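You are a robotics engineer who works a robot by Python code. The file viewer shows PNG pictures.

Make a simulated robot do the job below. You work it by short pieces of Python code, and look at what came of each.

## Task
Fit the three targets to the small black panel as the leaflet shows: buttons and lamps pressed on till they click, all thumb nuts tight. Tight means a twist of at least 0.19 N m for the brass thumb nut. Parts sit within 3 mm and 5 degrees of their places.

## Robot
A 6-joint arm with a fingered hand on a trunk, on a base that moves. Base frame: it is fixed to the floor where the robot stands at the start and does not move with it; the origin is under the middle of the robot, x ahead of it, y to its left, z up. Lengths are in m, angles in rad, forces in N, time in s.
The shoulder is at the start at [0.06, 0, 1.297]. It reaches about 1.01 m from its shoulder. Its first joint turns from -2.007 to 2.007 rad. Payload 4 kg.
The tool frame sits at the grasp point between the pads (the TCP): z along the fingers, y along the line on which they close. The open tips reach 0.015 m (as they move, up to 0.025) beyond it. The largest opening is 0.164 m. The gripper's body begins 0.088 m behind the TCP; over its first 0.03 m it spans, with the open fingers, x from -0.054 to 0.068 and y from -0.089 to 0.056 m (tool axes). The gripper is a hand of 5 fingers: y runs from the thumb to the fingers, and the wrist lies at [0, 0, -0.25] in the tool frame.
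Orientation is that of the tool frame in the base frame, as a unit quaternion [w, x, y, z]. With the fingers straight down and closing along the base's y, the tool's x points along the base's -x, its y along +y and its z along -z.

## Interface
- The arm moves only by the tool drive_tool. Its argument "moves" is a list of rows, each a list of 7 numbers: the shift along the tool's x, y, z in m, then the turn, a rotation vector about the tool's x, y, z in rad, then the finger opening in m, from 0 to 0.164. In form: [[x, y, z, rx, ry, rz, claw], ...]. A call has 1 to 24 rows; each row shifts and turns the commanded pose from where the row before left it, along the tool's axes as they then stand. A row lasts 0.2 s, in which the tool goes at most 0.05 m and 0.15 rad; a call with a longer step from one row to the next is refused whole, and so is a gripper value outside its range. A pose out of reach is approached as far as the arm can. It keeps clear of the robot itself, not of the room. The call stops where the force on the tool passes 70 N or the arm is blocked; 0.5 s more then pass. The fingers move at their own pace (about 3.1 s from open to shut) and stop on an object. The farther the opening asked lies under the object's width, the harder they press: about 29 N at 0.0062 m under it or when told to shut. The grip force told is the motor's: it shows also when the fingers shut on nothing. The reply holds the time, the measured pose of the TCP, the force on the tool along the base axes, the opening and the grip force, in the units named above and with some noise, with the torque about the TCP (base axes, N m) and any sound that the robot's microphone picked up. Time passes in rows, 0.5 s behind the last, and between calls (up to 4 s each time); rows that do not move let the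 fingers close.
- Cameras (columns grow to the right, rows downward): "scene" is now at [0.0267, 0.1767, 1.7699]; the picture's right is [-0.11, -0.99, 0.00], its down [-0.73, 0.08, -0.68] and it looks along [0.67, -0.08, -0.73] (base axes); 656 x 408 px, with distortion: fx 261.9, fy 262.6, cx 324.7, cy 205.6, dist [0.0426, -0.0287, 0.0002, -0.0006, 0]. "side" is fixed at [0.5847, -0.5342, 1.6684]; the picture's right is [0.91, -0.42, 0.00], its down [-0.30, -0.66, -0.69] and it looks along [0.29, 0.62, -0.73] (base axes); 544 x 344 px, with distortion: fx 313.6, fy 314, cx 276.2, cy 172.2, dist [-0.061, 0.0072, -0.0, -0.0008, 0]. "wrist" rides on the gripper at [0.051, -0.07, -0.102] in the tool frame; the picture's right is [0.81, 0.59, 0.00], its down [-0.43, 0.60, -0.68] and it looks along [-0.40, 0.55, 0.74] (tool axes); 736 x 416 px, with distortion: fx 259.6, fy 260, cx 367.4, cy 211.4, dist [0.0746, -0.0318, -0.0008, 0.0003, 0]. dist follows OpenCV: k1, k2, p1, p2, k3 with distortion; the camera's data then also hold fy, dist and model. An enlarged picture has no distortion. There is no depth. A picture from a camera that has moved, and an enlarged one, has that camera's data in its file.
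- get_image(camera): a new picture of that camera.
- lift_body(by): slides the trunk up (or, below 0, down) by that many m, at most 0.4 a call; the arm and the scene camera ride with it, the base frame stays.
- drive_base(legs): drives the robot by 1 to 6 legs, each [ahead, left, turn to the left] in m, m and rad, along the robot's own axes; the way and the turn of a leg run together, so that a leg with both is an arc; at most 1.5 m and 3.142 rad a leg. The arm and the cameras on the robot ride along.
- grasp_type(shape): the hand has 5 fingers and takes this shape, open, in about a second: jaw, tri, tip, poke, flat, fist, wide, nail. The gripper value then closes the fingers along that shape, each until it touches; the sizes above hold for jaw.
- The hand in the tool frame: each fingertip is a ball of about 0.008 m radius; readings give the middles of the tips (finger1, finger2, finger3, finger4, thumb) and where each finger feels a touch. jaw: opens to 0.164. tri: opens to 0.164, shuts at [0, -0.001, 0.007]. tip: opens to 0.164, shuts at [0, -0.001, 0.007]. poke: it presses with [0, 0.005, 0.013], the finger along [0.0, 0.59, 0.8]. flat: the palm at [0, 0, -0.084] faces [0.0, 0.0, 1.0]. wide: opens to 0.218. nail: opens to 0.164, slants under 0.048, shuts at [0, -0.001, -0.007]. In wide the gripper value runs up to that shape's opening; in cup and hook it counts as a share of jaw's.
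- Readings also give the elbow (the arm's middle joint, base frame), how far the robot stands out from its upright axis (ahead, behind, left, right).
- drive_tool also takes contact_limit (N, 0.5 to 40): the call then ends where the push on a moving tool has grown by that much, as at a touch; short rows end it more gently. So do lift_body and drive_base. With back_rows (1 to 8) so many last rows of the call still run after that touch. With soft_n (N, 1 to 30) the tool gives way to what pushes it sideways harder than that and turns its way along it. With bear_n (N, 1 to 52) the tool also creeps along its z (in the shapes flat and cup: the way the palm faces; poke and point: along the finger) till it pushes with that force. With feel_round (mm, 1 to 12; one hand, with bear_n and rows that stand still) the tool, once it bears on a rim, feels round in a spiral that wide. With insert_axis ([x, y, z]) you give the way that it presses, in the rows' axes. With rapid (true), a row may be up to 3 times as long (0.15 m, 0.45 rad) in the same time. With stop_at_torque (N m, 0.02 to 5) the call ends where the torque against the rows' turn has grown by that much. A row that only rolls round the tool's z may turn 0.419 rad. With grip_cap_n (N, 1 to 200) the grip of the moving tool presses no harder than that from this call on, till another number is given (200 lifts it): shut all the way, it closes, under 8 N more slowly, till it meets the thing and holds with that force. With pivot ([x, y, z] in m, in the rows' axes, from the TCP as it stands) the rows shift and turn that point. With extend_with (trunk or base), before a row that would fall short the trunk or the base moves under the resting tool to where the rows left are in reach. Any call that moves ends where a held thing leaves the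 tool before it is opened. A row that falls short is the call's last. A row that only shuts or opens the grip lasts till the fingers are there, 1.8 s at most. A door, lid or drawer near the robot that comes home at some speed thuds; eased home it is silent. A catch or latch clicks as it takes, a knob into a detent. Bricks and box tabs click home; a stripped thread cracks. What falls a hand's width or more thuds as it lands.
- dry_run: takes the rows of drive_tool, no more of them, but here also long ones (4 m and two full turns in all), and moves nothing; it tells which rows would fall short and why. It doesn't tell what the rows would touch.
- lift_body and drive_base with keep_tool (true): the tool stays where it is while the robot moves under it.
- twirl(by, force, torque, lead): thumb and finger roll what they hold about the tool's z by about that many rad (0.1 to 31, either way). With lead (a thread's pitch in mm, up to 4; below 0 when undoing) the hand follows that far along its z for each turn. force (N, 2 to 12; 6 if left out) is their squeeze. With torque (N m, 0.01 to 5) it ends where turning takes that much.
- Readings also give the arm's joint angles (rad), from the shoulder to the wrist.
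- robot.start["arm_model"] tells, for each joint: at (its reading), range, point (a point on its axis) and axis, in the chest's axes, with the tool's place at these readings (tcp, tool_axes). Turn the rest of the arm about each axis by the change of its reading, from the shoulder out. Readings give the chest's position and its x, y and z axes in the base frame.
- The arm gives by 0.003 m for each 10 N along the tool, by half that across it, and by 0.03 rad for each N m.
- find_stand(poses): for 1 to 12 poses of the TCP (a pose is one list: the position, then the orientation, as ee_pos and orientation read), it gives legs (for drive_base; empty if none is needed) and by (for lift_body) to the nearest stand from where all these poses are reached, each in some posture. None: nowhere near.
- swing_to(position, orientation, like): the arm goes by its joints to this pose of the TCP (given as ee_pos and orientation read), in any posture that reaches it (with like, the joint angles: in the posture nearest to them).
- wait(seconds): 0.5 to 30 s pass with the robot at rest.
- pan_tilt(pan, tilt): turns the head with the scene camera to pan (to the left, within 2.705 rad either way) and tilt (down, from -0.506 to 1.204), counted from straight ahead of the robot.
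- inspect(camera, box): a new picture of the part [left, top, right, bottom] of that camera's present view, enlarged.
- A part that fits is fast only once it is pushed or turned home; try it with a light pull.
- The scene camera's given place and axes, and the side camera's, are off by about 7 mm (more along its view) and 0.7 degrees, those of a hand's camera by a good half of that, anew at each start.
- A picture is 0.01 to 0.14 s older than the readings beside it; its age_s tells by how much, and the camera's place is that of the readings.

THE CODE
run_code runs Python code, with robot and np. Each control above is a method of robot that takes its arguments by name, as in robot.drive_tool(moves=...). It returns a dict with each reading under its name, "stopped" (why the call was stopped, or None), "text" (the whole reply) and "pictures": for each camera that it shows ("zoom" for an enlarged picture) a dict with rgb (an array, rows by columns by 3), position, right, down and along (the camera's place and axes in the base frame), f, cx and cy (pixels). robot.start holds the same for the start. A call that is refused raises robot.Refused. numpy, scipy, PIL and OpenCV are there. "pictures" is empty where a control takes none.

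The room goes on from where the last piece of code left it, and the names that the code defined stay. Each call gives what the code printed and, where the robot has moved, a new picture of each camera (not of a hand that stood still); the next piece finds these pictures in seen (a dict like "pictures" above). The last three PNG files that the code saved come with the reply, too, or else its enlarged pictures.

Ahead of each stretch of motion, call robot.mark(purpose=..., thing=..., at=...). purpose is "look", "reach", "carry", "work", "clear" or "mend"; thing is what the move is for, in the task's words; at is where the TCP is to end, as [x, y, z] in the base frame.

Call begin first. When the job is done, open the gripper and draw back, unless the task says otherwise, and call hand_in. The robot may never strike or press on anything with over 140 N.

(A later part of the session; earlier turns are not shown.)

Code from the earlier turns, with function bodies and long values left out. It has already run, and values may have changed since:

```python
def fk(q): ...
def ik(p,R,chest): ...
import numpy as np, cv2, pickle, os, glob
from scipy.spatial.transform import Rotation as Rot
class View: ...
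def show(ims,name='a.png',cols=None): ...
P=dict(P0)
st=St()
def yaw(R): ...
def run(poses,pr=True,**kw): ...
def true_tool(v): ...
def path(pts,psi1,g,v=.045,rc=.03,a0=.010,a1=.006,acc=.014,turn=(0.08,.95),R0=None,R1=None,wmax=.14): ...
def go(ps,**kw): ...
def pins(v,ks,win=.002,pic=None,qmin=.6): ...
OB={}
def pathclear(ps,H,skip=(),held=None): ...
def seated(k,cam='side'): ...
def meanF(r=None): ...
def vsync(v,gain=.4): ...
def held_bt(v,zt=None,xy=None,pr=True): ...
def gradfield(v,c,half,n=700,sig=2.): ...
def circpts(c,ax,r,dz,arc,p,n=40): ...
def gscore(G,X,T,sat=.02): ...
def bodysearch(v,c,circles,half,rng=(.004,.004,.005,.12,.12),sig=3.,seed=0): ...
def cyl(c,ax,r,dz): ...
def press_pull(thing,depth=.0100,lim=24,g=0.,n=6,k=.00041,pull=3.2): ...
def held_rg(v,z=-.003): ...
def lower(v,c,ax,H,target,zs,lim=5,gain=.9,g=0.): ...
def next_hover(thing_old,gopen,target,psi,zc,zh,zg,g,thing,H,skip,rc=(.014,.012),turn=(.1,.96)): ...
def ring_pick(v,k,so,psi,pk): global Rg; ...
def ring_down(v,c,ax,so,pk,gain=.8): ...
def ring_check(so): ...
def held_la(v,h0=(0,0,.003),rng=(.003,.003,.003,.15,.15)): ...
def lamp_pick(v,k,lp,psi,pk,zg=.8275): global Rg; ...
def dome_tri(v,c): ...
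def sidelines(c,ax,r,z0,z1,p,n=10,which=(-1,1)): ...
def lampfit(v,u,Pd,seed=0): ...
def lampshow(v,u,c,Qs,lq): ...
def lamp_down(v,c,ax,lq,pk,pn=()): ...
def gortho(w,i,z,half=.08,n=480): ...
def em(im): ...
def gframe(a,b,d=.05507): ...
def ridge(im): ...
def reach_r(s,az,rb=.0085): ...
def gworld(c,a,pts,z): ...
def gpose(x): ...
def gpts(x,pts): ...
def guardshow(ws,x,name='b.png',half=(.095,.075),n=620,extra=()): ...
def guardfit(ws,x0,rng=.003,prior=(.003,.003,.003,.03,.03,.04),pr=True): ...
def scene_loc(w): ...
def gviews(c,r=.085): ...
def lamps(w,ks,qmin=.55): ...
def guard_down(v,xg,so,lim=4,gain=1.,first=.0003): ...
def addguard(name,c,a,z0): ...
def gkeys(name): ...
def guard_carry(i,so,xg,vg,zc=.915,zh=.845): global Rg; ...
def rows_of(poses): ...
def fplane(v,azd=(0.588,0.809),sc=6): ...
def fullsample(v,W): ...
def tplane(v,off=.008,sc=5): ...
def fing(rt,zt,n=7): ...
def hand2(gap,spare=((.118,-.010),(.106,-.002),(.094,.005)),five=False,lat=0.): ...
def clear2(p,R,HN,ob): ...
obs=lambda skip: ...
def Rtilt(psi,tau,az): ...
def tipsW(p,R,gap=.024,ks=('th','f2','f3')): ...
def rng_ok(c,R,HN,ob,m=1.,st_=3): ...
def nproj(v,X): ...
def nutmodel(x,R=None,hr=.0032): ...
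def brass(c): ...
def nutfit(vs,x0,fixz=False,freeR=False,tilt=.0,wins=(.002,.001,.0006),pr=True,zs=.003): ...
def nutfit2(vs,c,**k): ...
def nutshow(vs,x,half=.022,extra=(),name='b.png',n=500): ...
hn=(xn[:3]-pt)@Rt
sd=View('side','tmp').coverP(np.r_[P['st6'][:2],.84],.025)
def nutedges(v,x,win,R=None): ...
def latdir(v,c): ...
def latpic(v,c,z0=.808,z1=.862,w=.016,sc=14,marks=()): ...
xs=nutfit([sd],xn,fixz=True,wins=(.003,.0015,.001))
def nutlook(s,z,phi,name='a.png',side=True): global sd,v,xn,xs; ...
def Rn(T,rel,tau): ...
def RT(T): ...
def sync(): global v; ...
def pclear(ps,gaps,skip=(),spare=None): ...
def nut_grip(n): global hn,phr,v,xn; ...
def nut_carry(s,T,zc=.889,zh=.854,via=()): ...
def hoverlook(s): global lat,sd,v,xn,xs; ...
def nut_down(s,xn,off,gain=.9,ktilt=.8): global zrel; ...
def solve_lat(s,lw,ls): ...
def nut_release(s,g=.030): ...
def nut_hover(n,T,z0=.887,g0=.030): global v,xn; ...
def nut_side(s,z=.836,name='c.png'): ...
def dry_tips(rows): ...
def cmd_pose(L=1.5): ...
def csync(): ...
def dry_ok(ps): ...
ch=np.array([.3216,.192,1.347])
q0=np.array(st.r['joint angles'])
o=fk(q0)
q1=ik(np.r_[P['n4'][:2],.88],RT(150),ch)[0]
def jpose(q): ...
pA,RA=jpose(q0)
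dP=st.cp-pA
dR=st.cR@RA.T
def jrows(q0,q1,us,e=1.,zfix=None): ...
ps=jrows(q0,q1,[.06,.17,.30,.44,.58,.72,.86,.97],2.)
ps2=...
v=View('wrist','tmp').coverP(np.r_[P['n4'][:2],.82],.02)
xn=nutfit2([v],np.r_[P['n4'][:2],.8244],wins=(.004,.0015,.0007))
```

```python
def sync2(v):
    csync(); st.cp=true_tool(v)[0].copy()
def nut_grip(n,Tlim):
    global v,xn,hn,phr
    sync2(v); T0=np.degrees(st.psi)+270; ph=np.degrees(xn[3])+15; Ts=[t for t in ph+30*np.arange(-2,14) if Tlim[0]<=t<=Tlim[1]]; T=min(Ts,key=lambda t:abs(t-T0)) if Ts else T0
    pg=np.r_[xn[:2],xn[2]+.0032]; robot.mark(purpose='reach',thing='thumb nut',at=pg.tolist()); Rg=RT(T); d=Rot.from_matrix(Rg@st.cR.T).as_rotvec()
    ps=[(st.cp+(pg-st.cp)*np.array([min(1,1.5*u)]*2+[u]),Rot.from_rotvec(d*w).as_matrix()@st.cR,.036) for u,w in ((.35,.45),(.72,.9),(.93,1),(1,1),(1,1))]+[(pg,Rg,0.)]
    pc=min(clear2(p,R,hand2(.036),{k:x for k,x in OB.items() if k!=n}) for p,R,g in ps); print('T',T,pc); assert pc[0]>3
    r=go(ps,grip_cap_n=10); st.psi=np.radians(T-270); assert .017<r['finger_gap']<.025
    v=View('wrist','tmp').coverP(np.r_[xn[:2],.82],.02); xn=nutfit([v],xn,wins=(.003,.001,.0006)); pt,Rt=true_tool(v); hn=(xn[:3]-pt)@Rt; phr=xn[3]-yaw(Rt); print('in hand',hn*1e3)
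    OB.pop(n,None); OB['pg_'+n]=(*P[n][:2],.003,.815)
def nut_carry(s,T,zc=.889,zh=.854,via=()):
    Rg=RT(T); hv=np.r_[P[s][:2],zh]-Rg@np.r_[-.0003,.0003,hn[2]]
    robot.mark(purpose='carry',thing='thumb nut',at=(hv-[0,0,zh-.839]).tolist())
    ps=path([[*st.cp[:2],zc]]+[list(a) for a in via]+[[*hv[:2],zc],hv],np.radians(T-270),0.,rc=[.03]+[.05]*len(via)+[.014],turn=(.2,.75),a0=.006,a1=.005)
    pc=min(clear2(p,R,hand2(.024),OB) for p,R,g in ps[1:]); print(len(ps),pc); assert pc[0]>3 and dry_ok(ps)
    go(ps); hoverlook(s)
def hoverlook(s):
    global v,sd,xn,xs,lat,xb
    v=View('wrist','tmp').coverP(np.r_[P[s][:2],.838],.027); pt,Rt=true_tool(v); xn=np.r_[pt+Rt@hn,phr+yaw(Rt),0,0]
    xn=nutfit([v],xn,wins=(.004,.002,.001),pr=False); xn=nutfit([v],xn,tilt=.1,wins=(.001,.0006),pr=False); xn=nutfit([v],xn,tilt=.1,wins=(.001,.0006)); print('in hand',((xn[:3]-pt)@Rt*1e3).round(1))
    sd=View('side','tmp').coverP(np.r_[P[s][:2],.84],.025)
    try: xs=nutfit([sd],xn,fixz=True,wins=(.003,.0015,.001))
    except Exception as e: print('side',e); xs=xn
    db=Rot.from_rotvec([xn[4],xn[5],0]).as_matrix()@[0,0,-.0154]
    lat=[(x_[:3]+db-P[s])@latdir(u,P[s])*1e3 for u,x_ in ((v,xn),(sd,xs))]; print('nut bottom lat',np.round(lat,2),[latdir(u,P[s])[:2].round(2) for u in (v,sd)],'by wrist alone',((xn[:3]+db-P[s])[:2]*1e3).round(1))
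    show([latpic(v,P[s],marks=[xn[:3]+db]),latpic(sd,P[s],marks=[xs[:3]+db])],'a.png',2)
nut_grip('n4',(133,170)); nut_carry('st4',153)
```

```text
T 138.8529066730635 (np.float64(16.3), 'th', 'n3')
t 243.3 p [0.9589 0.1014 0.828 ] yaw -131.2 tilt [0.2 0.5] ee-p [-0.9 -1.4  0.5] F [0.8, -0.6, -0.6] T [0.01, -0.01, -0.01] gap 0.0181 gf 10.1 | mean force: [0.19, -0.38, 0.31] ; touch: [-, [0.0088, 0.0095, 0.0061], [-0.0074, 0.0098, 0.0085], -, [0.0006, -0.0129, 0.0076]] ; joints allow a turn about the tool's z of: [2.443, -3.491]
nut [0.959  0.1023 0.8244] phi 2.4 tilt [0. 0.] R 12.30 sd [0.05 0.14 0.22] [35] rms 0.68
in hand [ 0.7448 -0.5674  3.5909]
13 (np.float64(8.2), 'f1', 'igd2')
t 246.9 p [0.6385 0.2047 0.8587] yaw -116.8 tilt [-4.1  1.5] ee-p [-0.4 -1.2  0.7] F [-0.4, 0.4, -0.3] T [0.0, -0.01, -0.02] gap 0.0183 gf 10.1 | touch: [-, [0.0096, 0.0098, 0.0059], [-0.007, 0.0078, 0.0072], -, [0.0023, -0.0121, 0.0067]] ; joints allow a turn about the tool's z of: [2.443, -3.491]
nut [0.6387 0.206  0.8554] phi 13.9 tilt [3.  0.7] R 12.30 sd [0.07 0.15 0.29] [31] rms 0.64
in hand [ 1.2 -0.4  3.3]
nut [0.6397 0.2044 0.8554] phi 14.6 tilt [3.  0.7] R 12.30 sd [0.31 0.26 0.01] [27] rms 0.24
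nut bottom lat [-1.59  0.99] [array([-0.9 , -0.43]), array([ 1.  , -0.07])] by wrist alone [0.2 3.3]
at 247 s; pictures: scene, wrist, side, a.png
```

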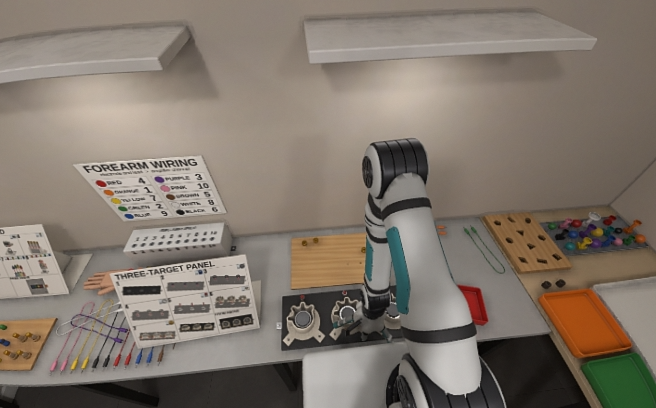

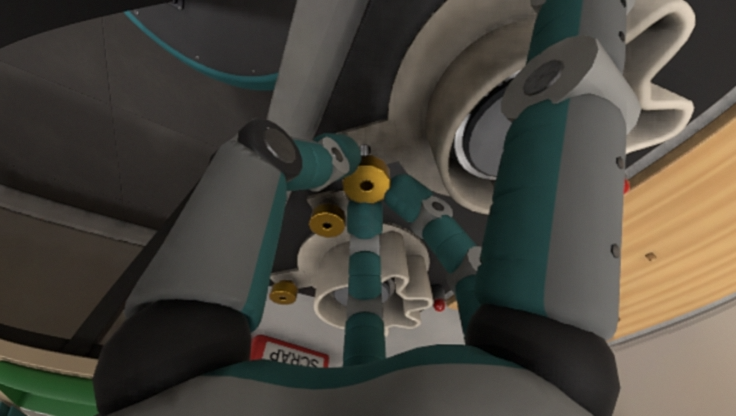

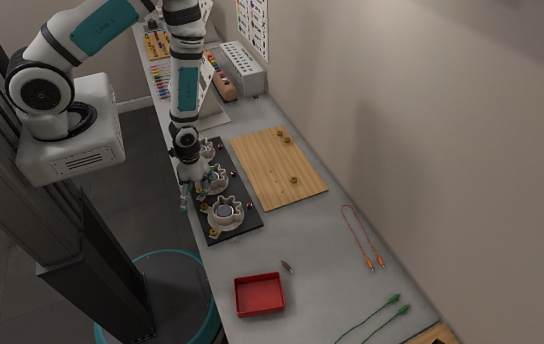

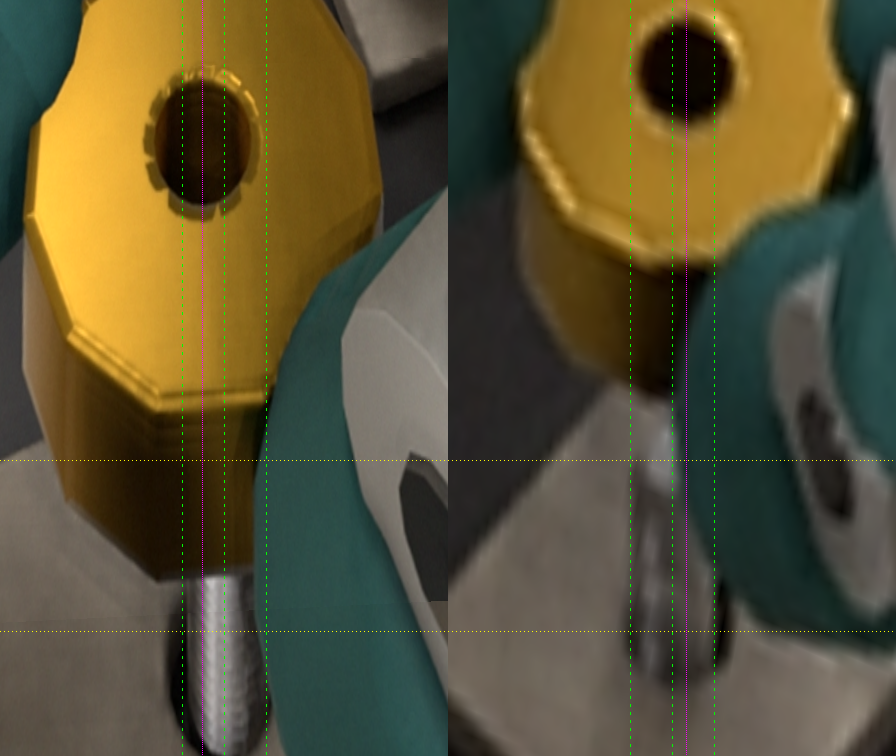

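```python
def refnut(v,s,z=.8353):
    v.coverP(np.r_[P[s][:2],z-.004],.018); x=nutfit2([v],np.r_[P[s][:2],z],wins=(.004,.0015,.0008)); e=x[:3]-np.r_[P[s][:2],z]; print('view error by',s,(e*1e3).round(2)); return e
e=refnut(v,'st5'); db=Rot.from_rotvec([xn[4],xn[5],0]).as_matrix()@[0,0,-.0154]
top=xn[:3]-e; print('top by wrist',top.round(4)); xs=nutfit([sd],np.r_[top,xn[3:]],fixz=True,wins=(.002,.001))
print('bottom-stud wrist',((top+db-P['st4'])[:2]*1e3).round(2),'side',((xs[:3]+db-P['st4'])[:2]*1e3).round(2),'laterals',solve_lat('st4',-1.59-.35,.99-.1)*1e3)
```

```text
nut [0.6369 0.1489 0.8345] phi 20.4 tilt [0. 0.] R 12.30 sd [0.08 0.24 0.25] [43] rms 0.88
view error by st5 [-0.7   0.41 -0.8 ]
top by wrist [0.6394 0.2056 0.8562]
nut [0.6396 0.2036 0.8562] phi 13.8 tilt [3.  0.7] R 12.30 sd [0.31 0.26 0.01] [28] rms 0.24
bottom-stud wrist [0.87 2.89] side [1.05 0.95] laterals [1.0512 2.2961]
at 247 s; pictures: 1219_zoom.png, 1220_zoom.png
```

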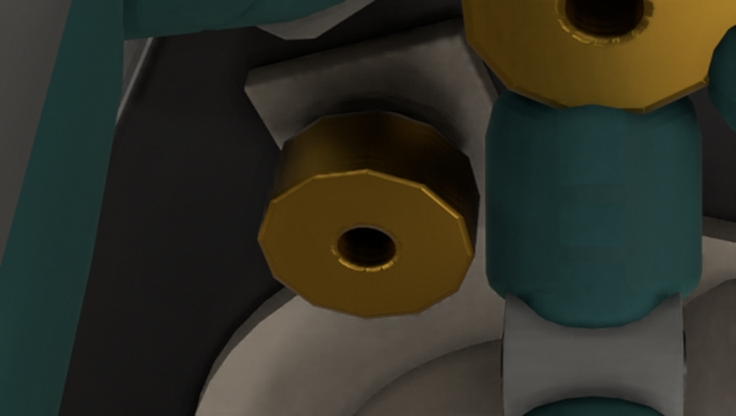

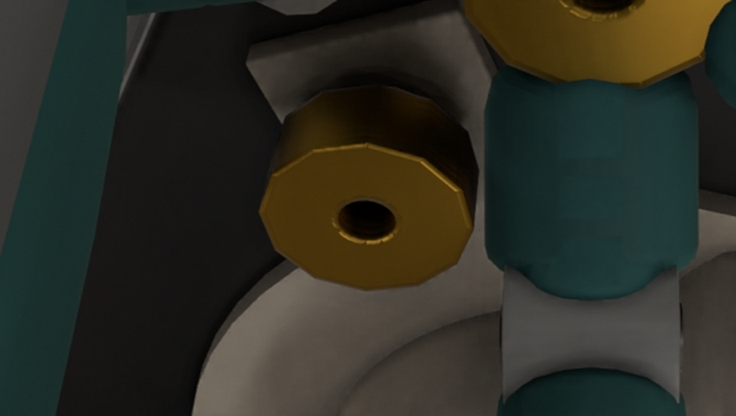

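```python
def nut_down(s,xn,off,gain=.9,g=.028):
    global zrel
    sync2(v); Q=Rot.from_rotvec([xn[4],xn[5],0]).as_matrix(); b=xn[:3]+Q@[0,0,-.0154]
    Rg=st.cR; p0=st.cp-np.r_[off,0]*gain; ob=obs([s]); H=hand2(g); pc=st.cp+np.r_[P[s][:2]-b[:2],0]
    for zrel in np.arange(.837,.8416,.0005):
        c=clear2(pc-[0,0,xn[2]-zrel],Rg,H,ob)
        if c[0]>=2.5: break
    drop=xn[2]-zrel; print('release with top at',zrel,c,'shift',(p0-st.cp)*1e3)
    robot.mark(purpose='carry',thing='thumb nut',at=(p0-[0,0,drop]).tolist())
    zs=list(np.arange(.002,drop-.001,.003))+[drop]
    return go([(p0-[0,0,z],Rg,0.) for z in zs],contact_limit=3.5)
r=nut_down('st4',xn,np.array([.0011,.0021]))
nutlook('st4',st.p[2]-.003,0)
```

```text
release with top at 0.837 (np.float64(4.0), 'f2', 'igd2') shift [-0.99 -1.89  0.  ]
t 248.9 p [0.6364 0.2019 0.8385] yaw -116.8 tilt [-4.5  1.4] ee-p [-0.4  0.   1.9] F [0.7, 1.3, -1.2] T [0.04, -0.02, -0.01] gap 0.0181 gf 10.2 | touch: [-, [0.0094, 0.0087, 0.0073], [-0.0074, 0.0071, 0.0067], -, [0.0021, -0.0125, 0.007]] ; joints allow a turn about the tool's z of: [2.443, -3.491]
nut [0.6367 0.204  0.8348] phi 14.3 tilt [ 0. -0.] R 12.30 sd [0.06 0.16 0.27] [29] rms 0.89
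in hand [ 2.1 -0.6  3.7]
nut [0.6387 0.2036 0.8348] phi 12.1 tilt [ 0. -0.] R 12.30 sd [0.34 0.29 0.01] [24] rms 0.28
lat [('wrist', np.float64(1.19)), ('side', np.float64(0.33))]
at 249 s; pictures: scene, wrist, side, a.png
```

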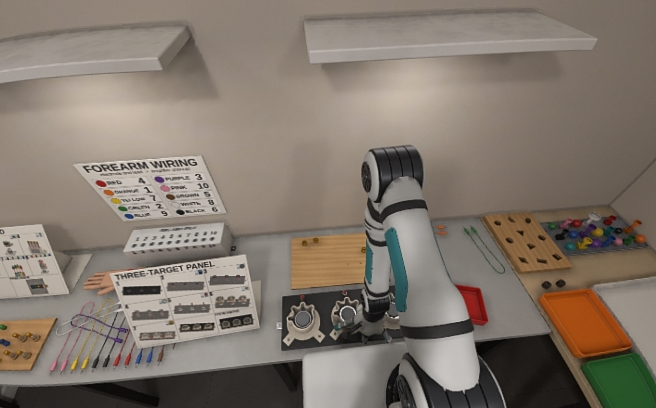

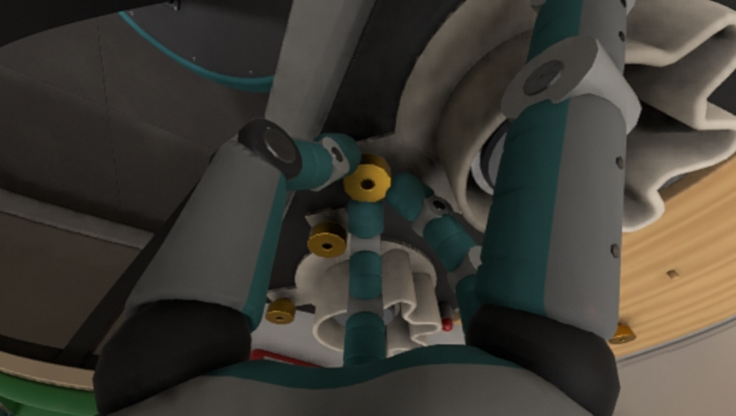

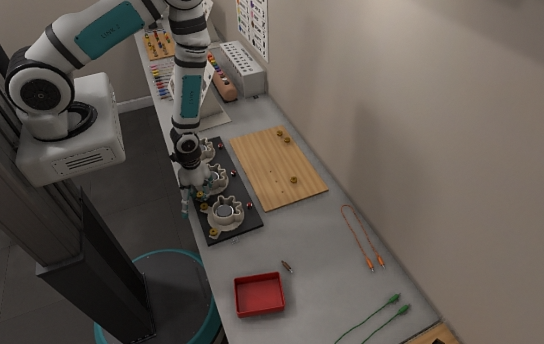

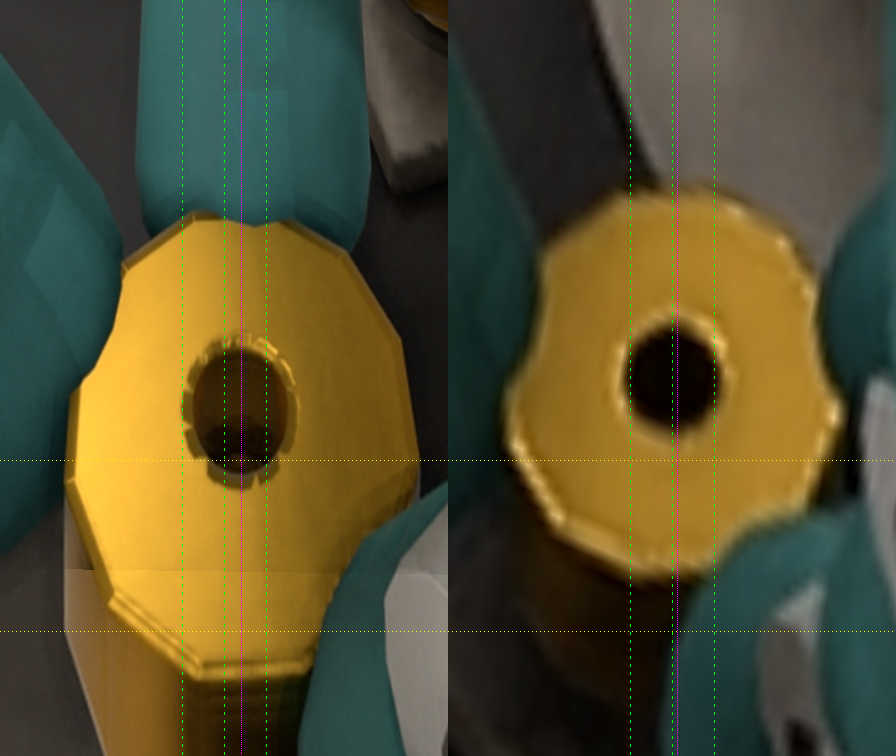

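```python
def nut_release(s,g=.029):
    sync2(v); print('release clearance',clear2(st.p,st.R,hand2(g),obs([s])))
    robot.mark(purpose='clear',thing='thumb nut',at=(st.cp+[0,0,.04]).tolist())
    run([(st.cp,st.cR,g)]); OB['in_'+s]=(*P[s][:2],.0123,.836)
def nut_hover(n,T,z0=.887,g0=.029):
    global v,xn
    hv=np.r_[P[n][:2],.847]; robot.mark(purpose='reach',thing='thumb nut',at=[*hv[:2],.828])
    ps=path([[*st.cp[:2],z0],[*hv[:2],.882],hv],np.radians(T-270),lambda u:g0 if u<.1 else .036,rc=[.016,.014],turn=(.14,.95)); cl=[clear2(p,R,hand2(g),OB) for p,R,g in ps]; print(len(ps),cl[0],min(cl[1:])); assert min(cl[1:])[0]>3 and dry_ok(ps)
    go(ps); v=View('wrist','tmp').coverP(np.r_[P[n][:2],.82],.02); xn=nutfit2([v],np.r_[P[n][:2],.8244],wins=(.004,.0015,.0007)); print('tcp',true_tool(v)[0].round(4)); nutshow([v],xn)
def best_T(n,lo,hi,pref):
    u=View('side','tmp').coverP(np.r_[P[n][:2],.82],.02); x=nutfit2([u],np.r_[P[n][:2],.8244],fixz=True,wins=(.003,.0015,.001)); ph=np.degrees(x[3])+15
    return min([t for t in ph+30*np.arange(-2,14) if lo<=t<=hi],key=lambda t:abs(t-pref))
T=best_T('n3',165,220,195); print(T)
nut_release('st4'); nut_hover('n3',T)
ux=[nut_side(s) for s in ('st4',)]
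```

```text
nut [0.9704 0.1375 0.8244] phi -3.9 tilt [-0.  0.] R 12.30 sd [0.19 0.21 0.01] [45] rms 0.34
191.0521406815426
release clearance (np.float64(3.3), 'f2', 'igd2')
t 250.4 p [0.6369 0.2025 0.8403] yaw -116.8 tilt [-3.9  2.2] ee-p [-0.3 -2.  -0.4] F [-1.0, 0.3, 0.8] T [-0.02, -0.02, 0.0] gap 0.0282 gf 0.1 | mean force: [0.89, 0.25, -0.23] ; joints allow a turn about the tool's z of: [2.443, -3.491]
13 (np.float64(2.0), 'f2', 'in_st4') (np.float64(11.8), 'f1', 'igd2')
t 253.4 p [0.971  0.1366 0.85  ] yaw -79.0 tilt [-4.8 -4.4] ee-p [-1.3  0.8 -0.3] F [0.3, -0.2, 0.4] T [0.03, 0.02, -0.01] gap 0.0351 gf 0.0 | joints allow a turn about the tool's z of: [3.316, -2.618]
nut [0.9699 0.1372 0.8255] phi 25.7 tilt [0. 0.] R 12.30 sd [0.1  0.06 0.18] [40] rms 0.65
tcp [0.971  0.1366 0.85  ]
nut [0.6384 0.2028 0.836 ] phi -1.5 tilt [-0. -0.] R 12.30 sd [0.17 0.2  0.01] [44] rms 0.31
st4 top z from side 0.8353 lat 0.08 phi 28.5
at 253 s; pictures: scene, wrist, side, b.png
```

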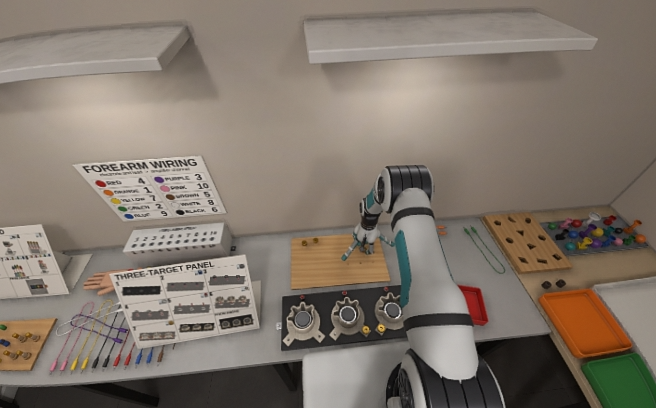

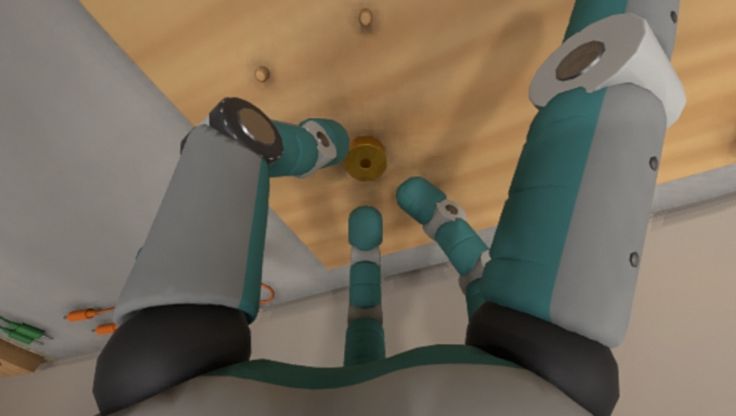

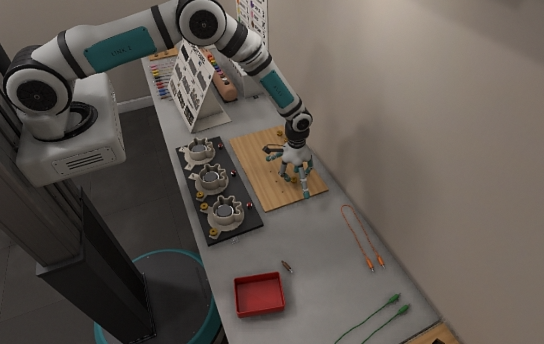

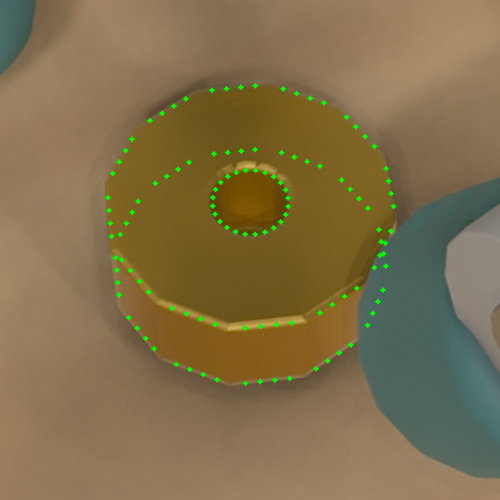

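```python
def raycross(u1,x1,u2,x2):
    A=np.zeros((3,3)); b=np.zeros(3)
    for u,x in ((u1,x1),(u2,x2)):
        o=u.pose()[0]; d=(x[:3]-o)/np.linalg.norm(x[:3]-o); M=np.eye(3)-np.outer(d,d); A+=M; b+=M@o
    return np.linalg.solve(A,b)
nut_grip('n3',(165,220)); nut_carry('st3',207)
```

```text
T 190.72124065655686 (np.float64(3.8), 'f1', 'pg1')
t 256.0 p [0.971  0.1374 0.8262] yaw -79.2 tilt [-3.8 -5.3] ee-p [-1.6 -0.3  0.5] F [-0.1, 0.8, 0.9] T [0.03, 0.03, 0.03] gap 0.0182 gf 10.3 | mean force: [0.12, -0.03, 0.39] ; touch: [-, [0.007, 0.0105, 0.0068], [-0.0052, 0.0092, 0.0068], -, [-0.0006, -0.0128, 0.0074]] ; joints allow a turn about the tool's z of: [3.142, -2.618]
nut [0.9702 0.138  0.8249] phi 23.8 tilt [0. 0.] R 12.30 sd [0.12 0.07 0.21] [35] rms 0.60
in hand [ 0.7615 -0.7314  1.324 ]
14 (np.float64(5.4), 'f4', 'igd2')
t 259.2 p [0.64   0.3157 0.8538] yaw -63.3 tilt [ 1.8 -2. ] ee-p [-1.1 -1.1  0.8] F [0.0, -0.7, -0.8] T [-0.02, 0.0, -0.02] gap 0.0184 gf 10.0 | touch: [-, [0.0075, 0.0112, 0.0077], [-0.0063, 0.009, 0.0069], -, [-0.0003, -0.012, 0.0058]] ; joints allow a turn about the tool's z of: [2.967, -2.967]
nut [0.6392 0.3162 0.853 ] phi 38.4 tilt [1.2 3.7] R 12.30 sd [0.13 0.07 0.23] [39] rms 0.57
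in hand [ 0.8 -0.4  0.8]
nut [0.6399 0.3141 0.853 ] phi 33.6 tilt [1.2 3.7] R 12.30 sd [0.4  0.34 0.01] [24] rms 0.52
nut bottom lat [-2.52 -1.15] [array([-0.2 , -0.98]), array([ 1.  , -0.06])] by wrist alone [-1.7  2.9]
at 259 s; pictures: scene, wrist, side, a.png
```

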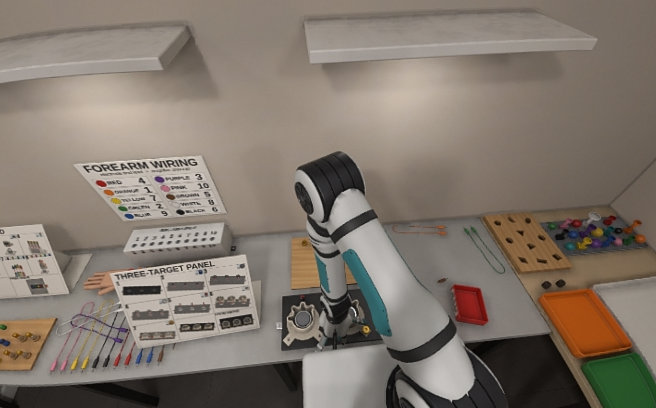

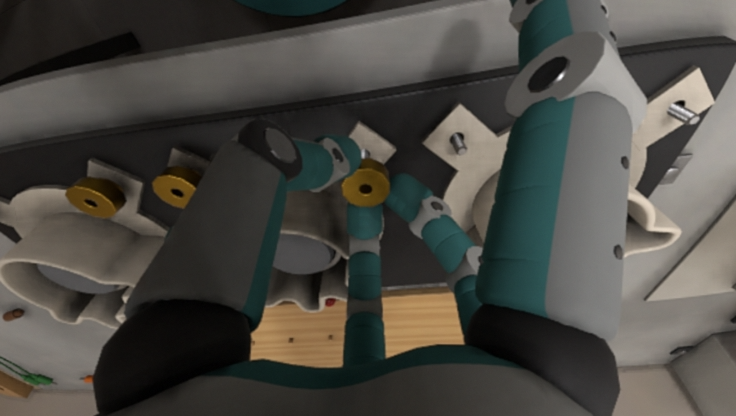

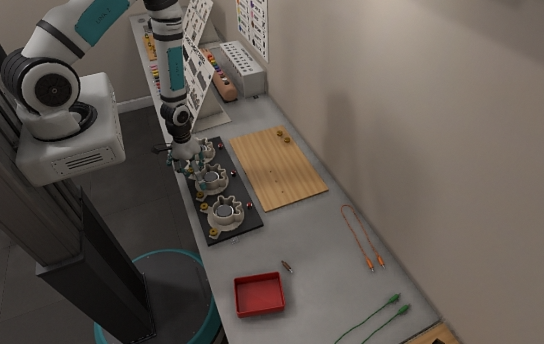

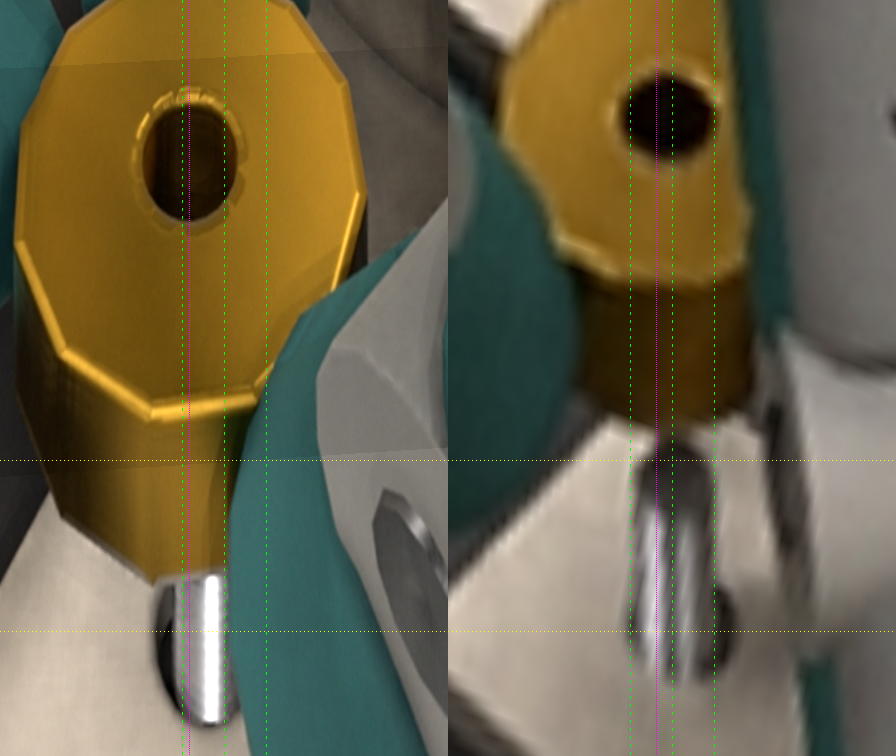

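```python
xn[4:]=0; r=nut_down('st3',xn,solve_lat('st3',-1.9,-.4))
nutlook('st3',st.p[2]-.001,0)
```

```text
release with top at 0.8414999999999995 (np.float64(-0.0), 'f3', 'igd2_l3_42') shift [ 0.2489 -1.7983  0.    ]
t 260.7 p [0.6392 0.3126 0.8461] yaw -63.2 tilt [ 0.1 -3.2] ee-p [ 0.7  0.9 -0.6] F [0.5, -0.4, -0.7] T [0.03, -0.03, -0.01] gap 0.0179 gf 9.9 | touch: [-, [0.0055, 0.0105, 0.0073], [-0.0061, 0.009, 0.0072], -, [0.0, -0.0122, 0.0059]] ; joints allow a turn about the tool's z of: [2.967, -2.967] ; stopped in row 4: the force on the tool changed by as much as was asked; the commanded pose now lies on the row's line, as far along as the tool got
nut [0.6389 0.313  0.8442] phi 8.8 tilt [0. 0.] R 12.30 sd [0.15 0.05 0.22] [38] rms 0.85
in hand [ 0.5 -0.1  1.9]
nut [0.6397 0.3125 0.8442] phi 10.7 tilt [0. 0.] R 12.30 sd [0.5  0.36 0.01] [19] rms 0.36
lat [('wrist', np.float64(0.76)), ('side', np.float64(-0.22))]
at 261 s; pictures: scene, wrist, side, a.png
```

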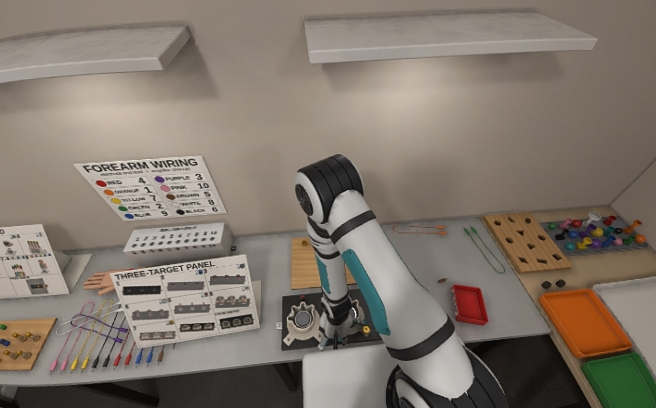

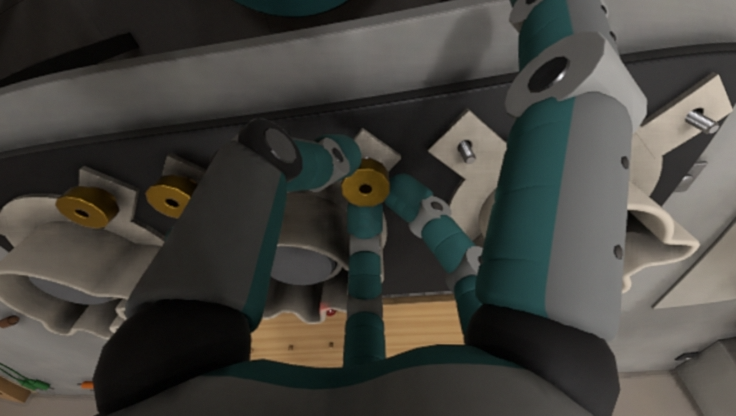

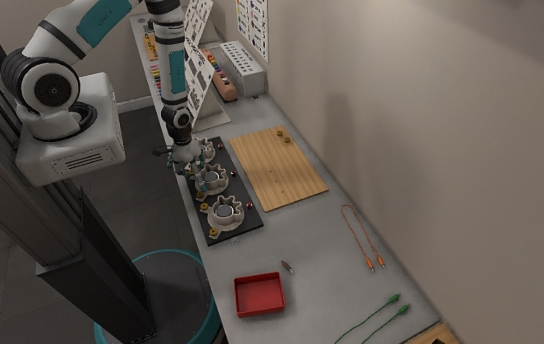

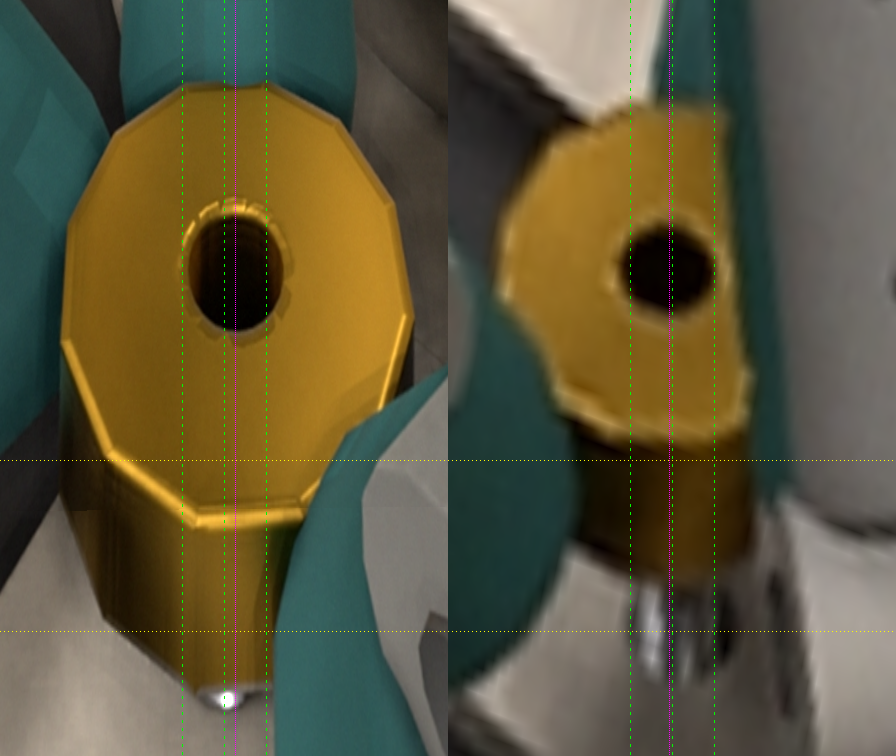

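```python
v.coverP(P['st2']-[0,0,.005],.015); show([latpic(v,P['st2'],z1=.84),latpic(v,P['st3'],z1=.84,marks=[xn[:3]])],'a.png',2)
try:
    pins(v,['st2'],pic='b.png')
except Exception as ex: print(ex)
e=refnut(v,'st5'); print(latdir(v,P['st2']), raycross(v,xn,sd,xs)-P['st3'])
```

```text
nut [0.6376 0.1478 0.8355] phi 21.9 tilt [ 0. -0.] R 12.30 sd [0.15 0.33 0.22] [40] rms 1.73
view error by st5 [ 0.02 -0.61  0.24]
[ 0.4502 -0.8929  0.    ] [-0.0004 -0.0006  0.0145]
at 261 s; pictures: a.png, b.png
```

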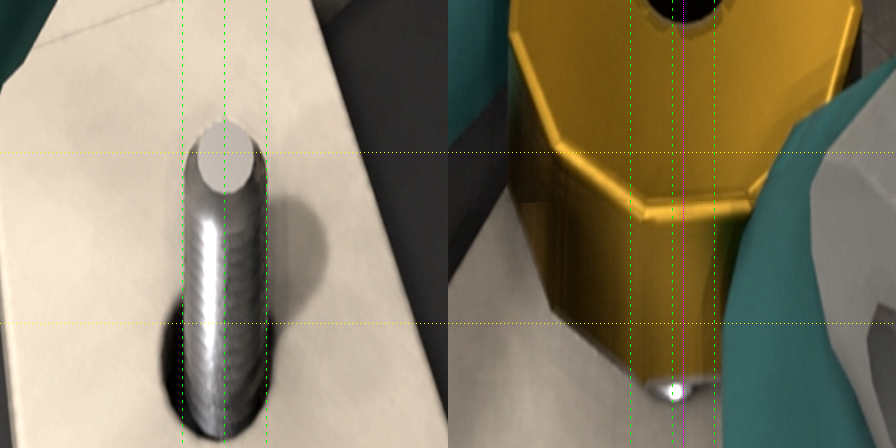

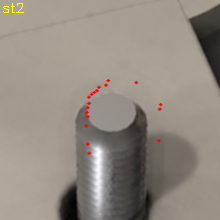

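```python
sync2(v); p0=st.cp+[.0004,.0007,0]
r=go([(p0-[0,0,z],st.cR,0.) for z in (.0003,.0013,.0023,.0033)],contact_limit=4.5)
nutlook('st3',st.p[2]-.0015,0)
```

```text
t 262.0 p [0.6415 0.3141 0.8413] yaw -63.1 tilt [ 3.3 -2.5] ee-p [-0.8 -1.8 -0.9] F [-0.2, -0.8, 0.4] T [0.01, -0.03, -0.01] gap 0.0174 gf 10.1 | touch: [-, [0.0074, 0.0104, 0.0066], [-0.006, 0.0086, 0.0069], -, [-0.0002, -0.0128, 0.0067]] ; joints allow a turn about the tool's z of: [2.967, -2.967]
nut [0.641  0.3144 0.8395] phi 8.3 tilt [0. 0.] R 12.30 sd [0.15 0.05 0.22] [36] rms 0.68
in hand [ 0.6 -0.3  1.9]
nut [0.6407 0.3134 0.8395] phi 12.7 tilt [0. 0.] R 12.30 sd [0.49 0.37 0.01] [18] rms 0.38
lat [('wrist', np.float64(-1.01)), ('side', np.float64(0.77))]
at 262 s; pictures: scene, wrist, side, a.png
```

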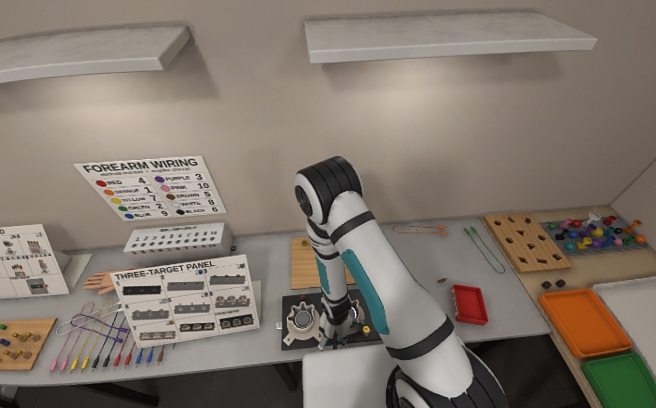

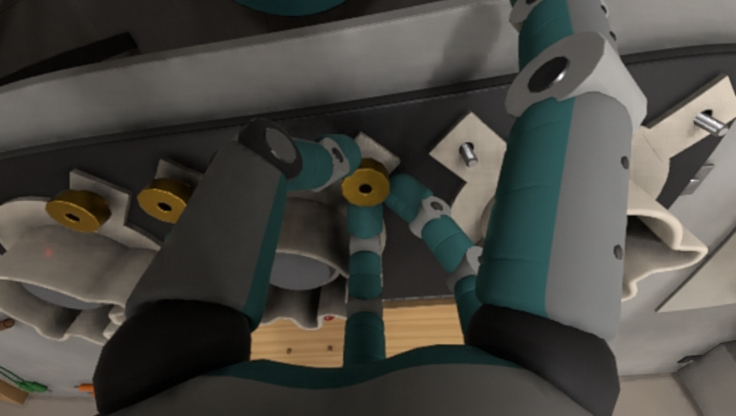

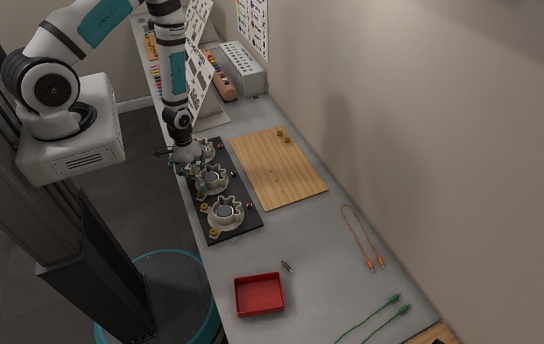

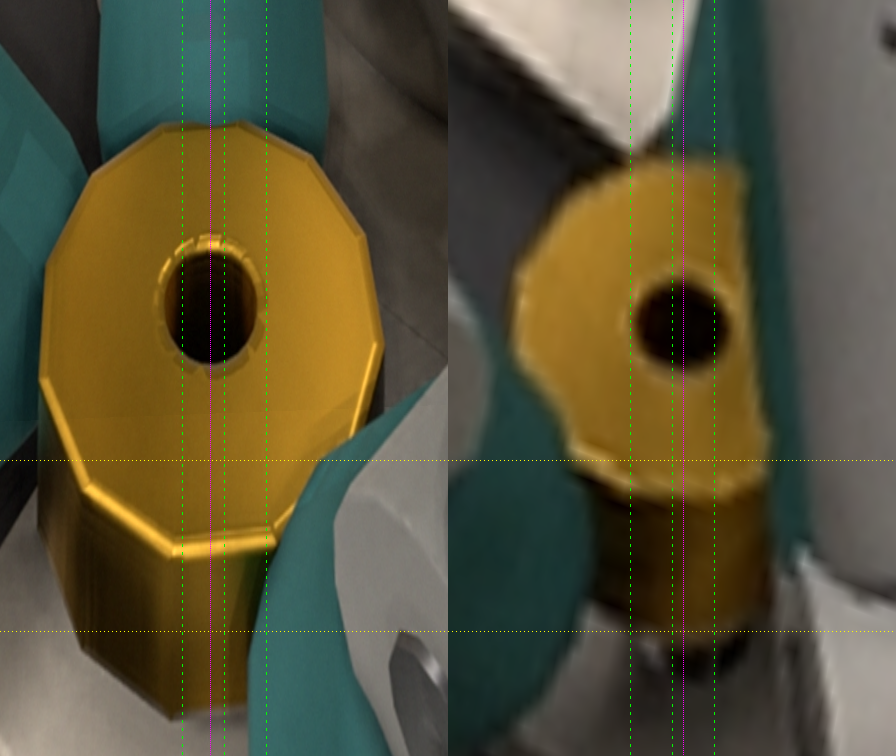

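```python
T=best_T('n2',140,185,155); print(T)
def nut_release(s,g=.028,d=(0,0,0)):
    sync2(v); p=st.cp+np.array(d); print('release clearance',clear2(p,st.R,hand2(g),obs([s])))
    robot.mark(purpose='clear',thing='thumb nut',at=(st.cp+[0,0,.04]).tolist())
    run([(p,st.cR,g)]); OB['in_'+s]=(*P[s][:2],.0123,.836)
nut_release('st3',.027,(-.0008,0,.001)); nut_hover('n2',T,g0=.027)
ux=[nut_side(s) for s in ('st3',)]
```

```text
nut [1.0475 0.3472 0.8244] phi -1.6 tilt [-0.  0.] R 12.30 sd [0.25 0.32 0.01] [31] rms 0.26
163.36543418455375
release clearance (np.float64(0.9), 'f3', 'igd2_l3_42')
t 262.8 p [0.64   0.313  0.8429] yaw -63.3 tilt [ 1.5 -2.4] ee-p [-0.9  0.6  0.2] F [0.0, 0.2, -0.2] T [0.01, -0.02, 0.02] gap 0.0188 gf 0.1 | touch: [-, [0.0063, 0.0109, 0.0073], [-0.0052, 0.0088, 0.0084], -, [0.001, -0.012, 0.0066]] ; joints allow a turn about the tool's z of: [2.967, -2.967]
14 (np.float64(3.8), 'f4', 'igd2') (np.float64(10.6), 'f4', 'igd2')
t 266.8 p [1.0468 0.3465 0.8491] yaw -106.6 tilt [ 4.2 -5.6] ee-p [-0.3 -0.7  0.5] F [-0.1, -0.8, 0.3] T [0.01, -0.01, 0.02] gap 0.0358 gf 0.1 | joints allow a turn about the tool's z of: [2.443, -3.491]
nut [1.047  0.3473 0.8264] phi 25.6 tilt [0. 0.] R 12.30 sd [0.07 0.1  0.19] [46] rms 0.89
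tcp [1.0468 0.3465 0.8491]
nut [0.6398 0.3126 0.836 ] phi 8.6 tilt [-0. -0.] R 12.30 sd [0.19 0.24 0.01] [37] rms 0.26
st3 top z from side 0.8351 lat -0.07 phi 8.6
at 267 s; pictures: scene, wrist, side, b.png
```

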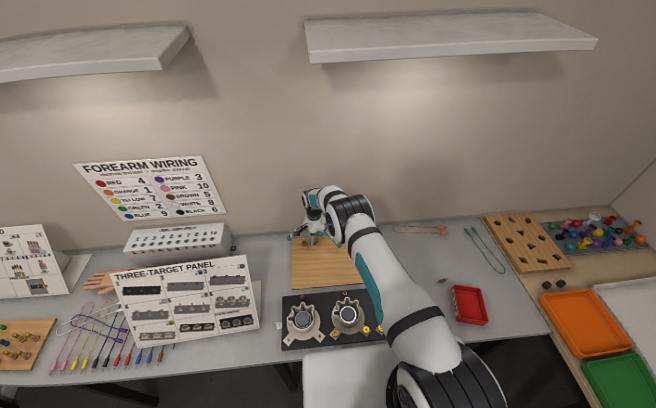

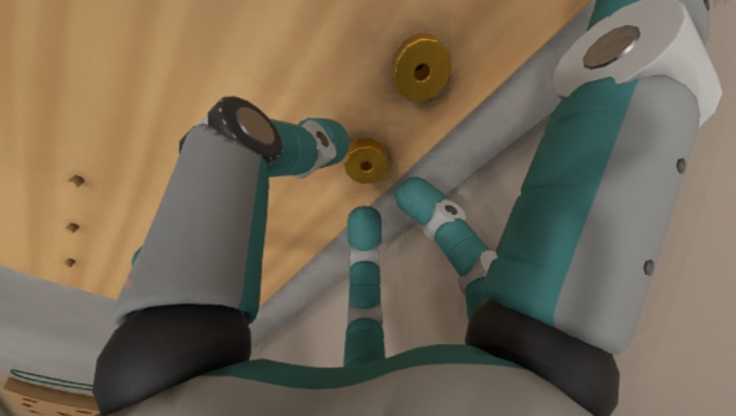

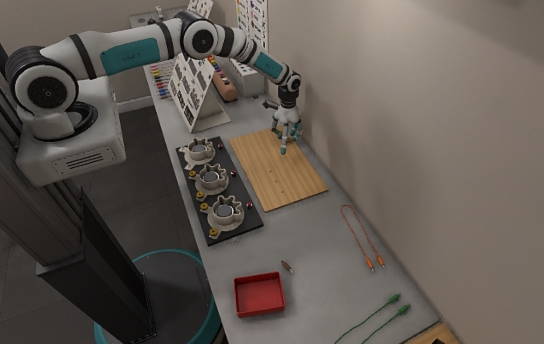

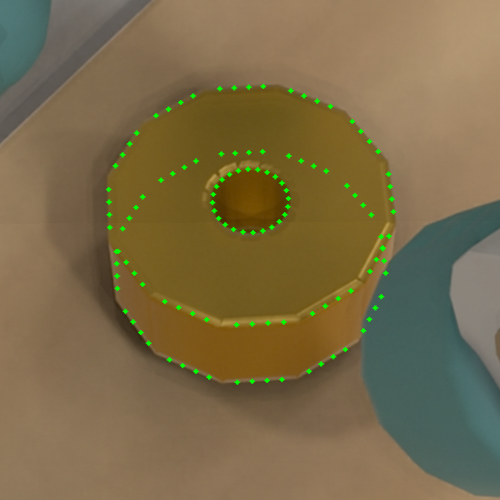

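```python
xn[2]+=.0005
nut_grip('n2',(140,185)); nut_carry('st2',153)
```

```text
T 160.6173003612251 (np.float64(20.9), 'f1', 'n1')
t 269.4 p [1.0465 0.3474 0.8282] yaw -109.1 tilt [ 0.4 -1.5] ee-p [ 0.  1. -1.] F [0.3, -0.2, -0.8] T [-0.01, -0.01, -0.01] gap 0.0189 gf 10.5 | mean force: [-0.02, -0.16, 0.13] ; touch: [-, [0.0068, 0.0096, 0.007], [-0.0065, 0.0096, 0.0056], -, [0.0001, -0.0119, 0.0059]] ; joints allow a turn about the tool's z of: [2.443, -3.491]
nut [1.0465 0.3482 0.8254] phi 28.5 tilt [0. 0.] R 12.30 sd [0.08 0.13 0.22] [24] rms 0.36
in hand [ 0.7444 -0.2644  2.8464]
14 (np.float64(7.1), 'f1', 'igd1')
t 272.6 p [0.6404 0.3706 0.8552] yaw -116.7 tilt [ 0.8 -2.5] ee-p [-0.9  0.1  0.6] F [0.3, -0.2, -0.4] T [-0.01, 0.03, -0.02] gap 0.0192 gf 10.4 | touch: [-, [0.0072, 0.0097, 0.0076], [-0.0061, 0.0098, 0.0068], -, [-0.0007, -0.0117, 0.0061]] ; joints allow a turn about the tool's z of: [1.92, -4.189]
nut [0.6407 0.3709 0.8521] phi 18.2 tilt [3.7 5.1] R 12.30 sd [0.07 0.18 0.32] [27] rms 0.72
in hand [0.4 0.2 3.1]
nut [0.6412 0.3696 0.8521] phi 18.6 tilt [3.7 5.1] R 12.30 sd [0.28 0.3  0.01] [30] rms 0.25
nut bottom lat [-0.09 -1.1 ] [array([-0.9 , -0.44]), array([ 1.  , -0.06])] by wrist alone [-1.5  3.2]
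at 273 s; pictures: scene, wrist, side, a.png
```

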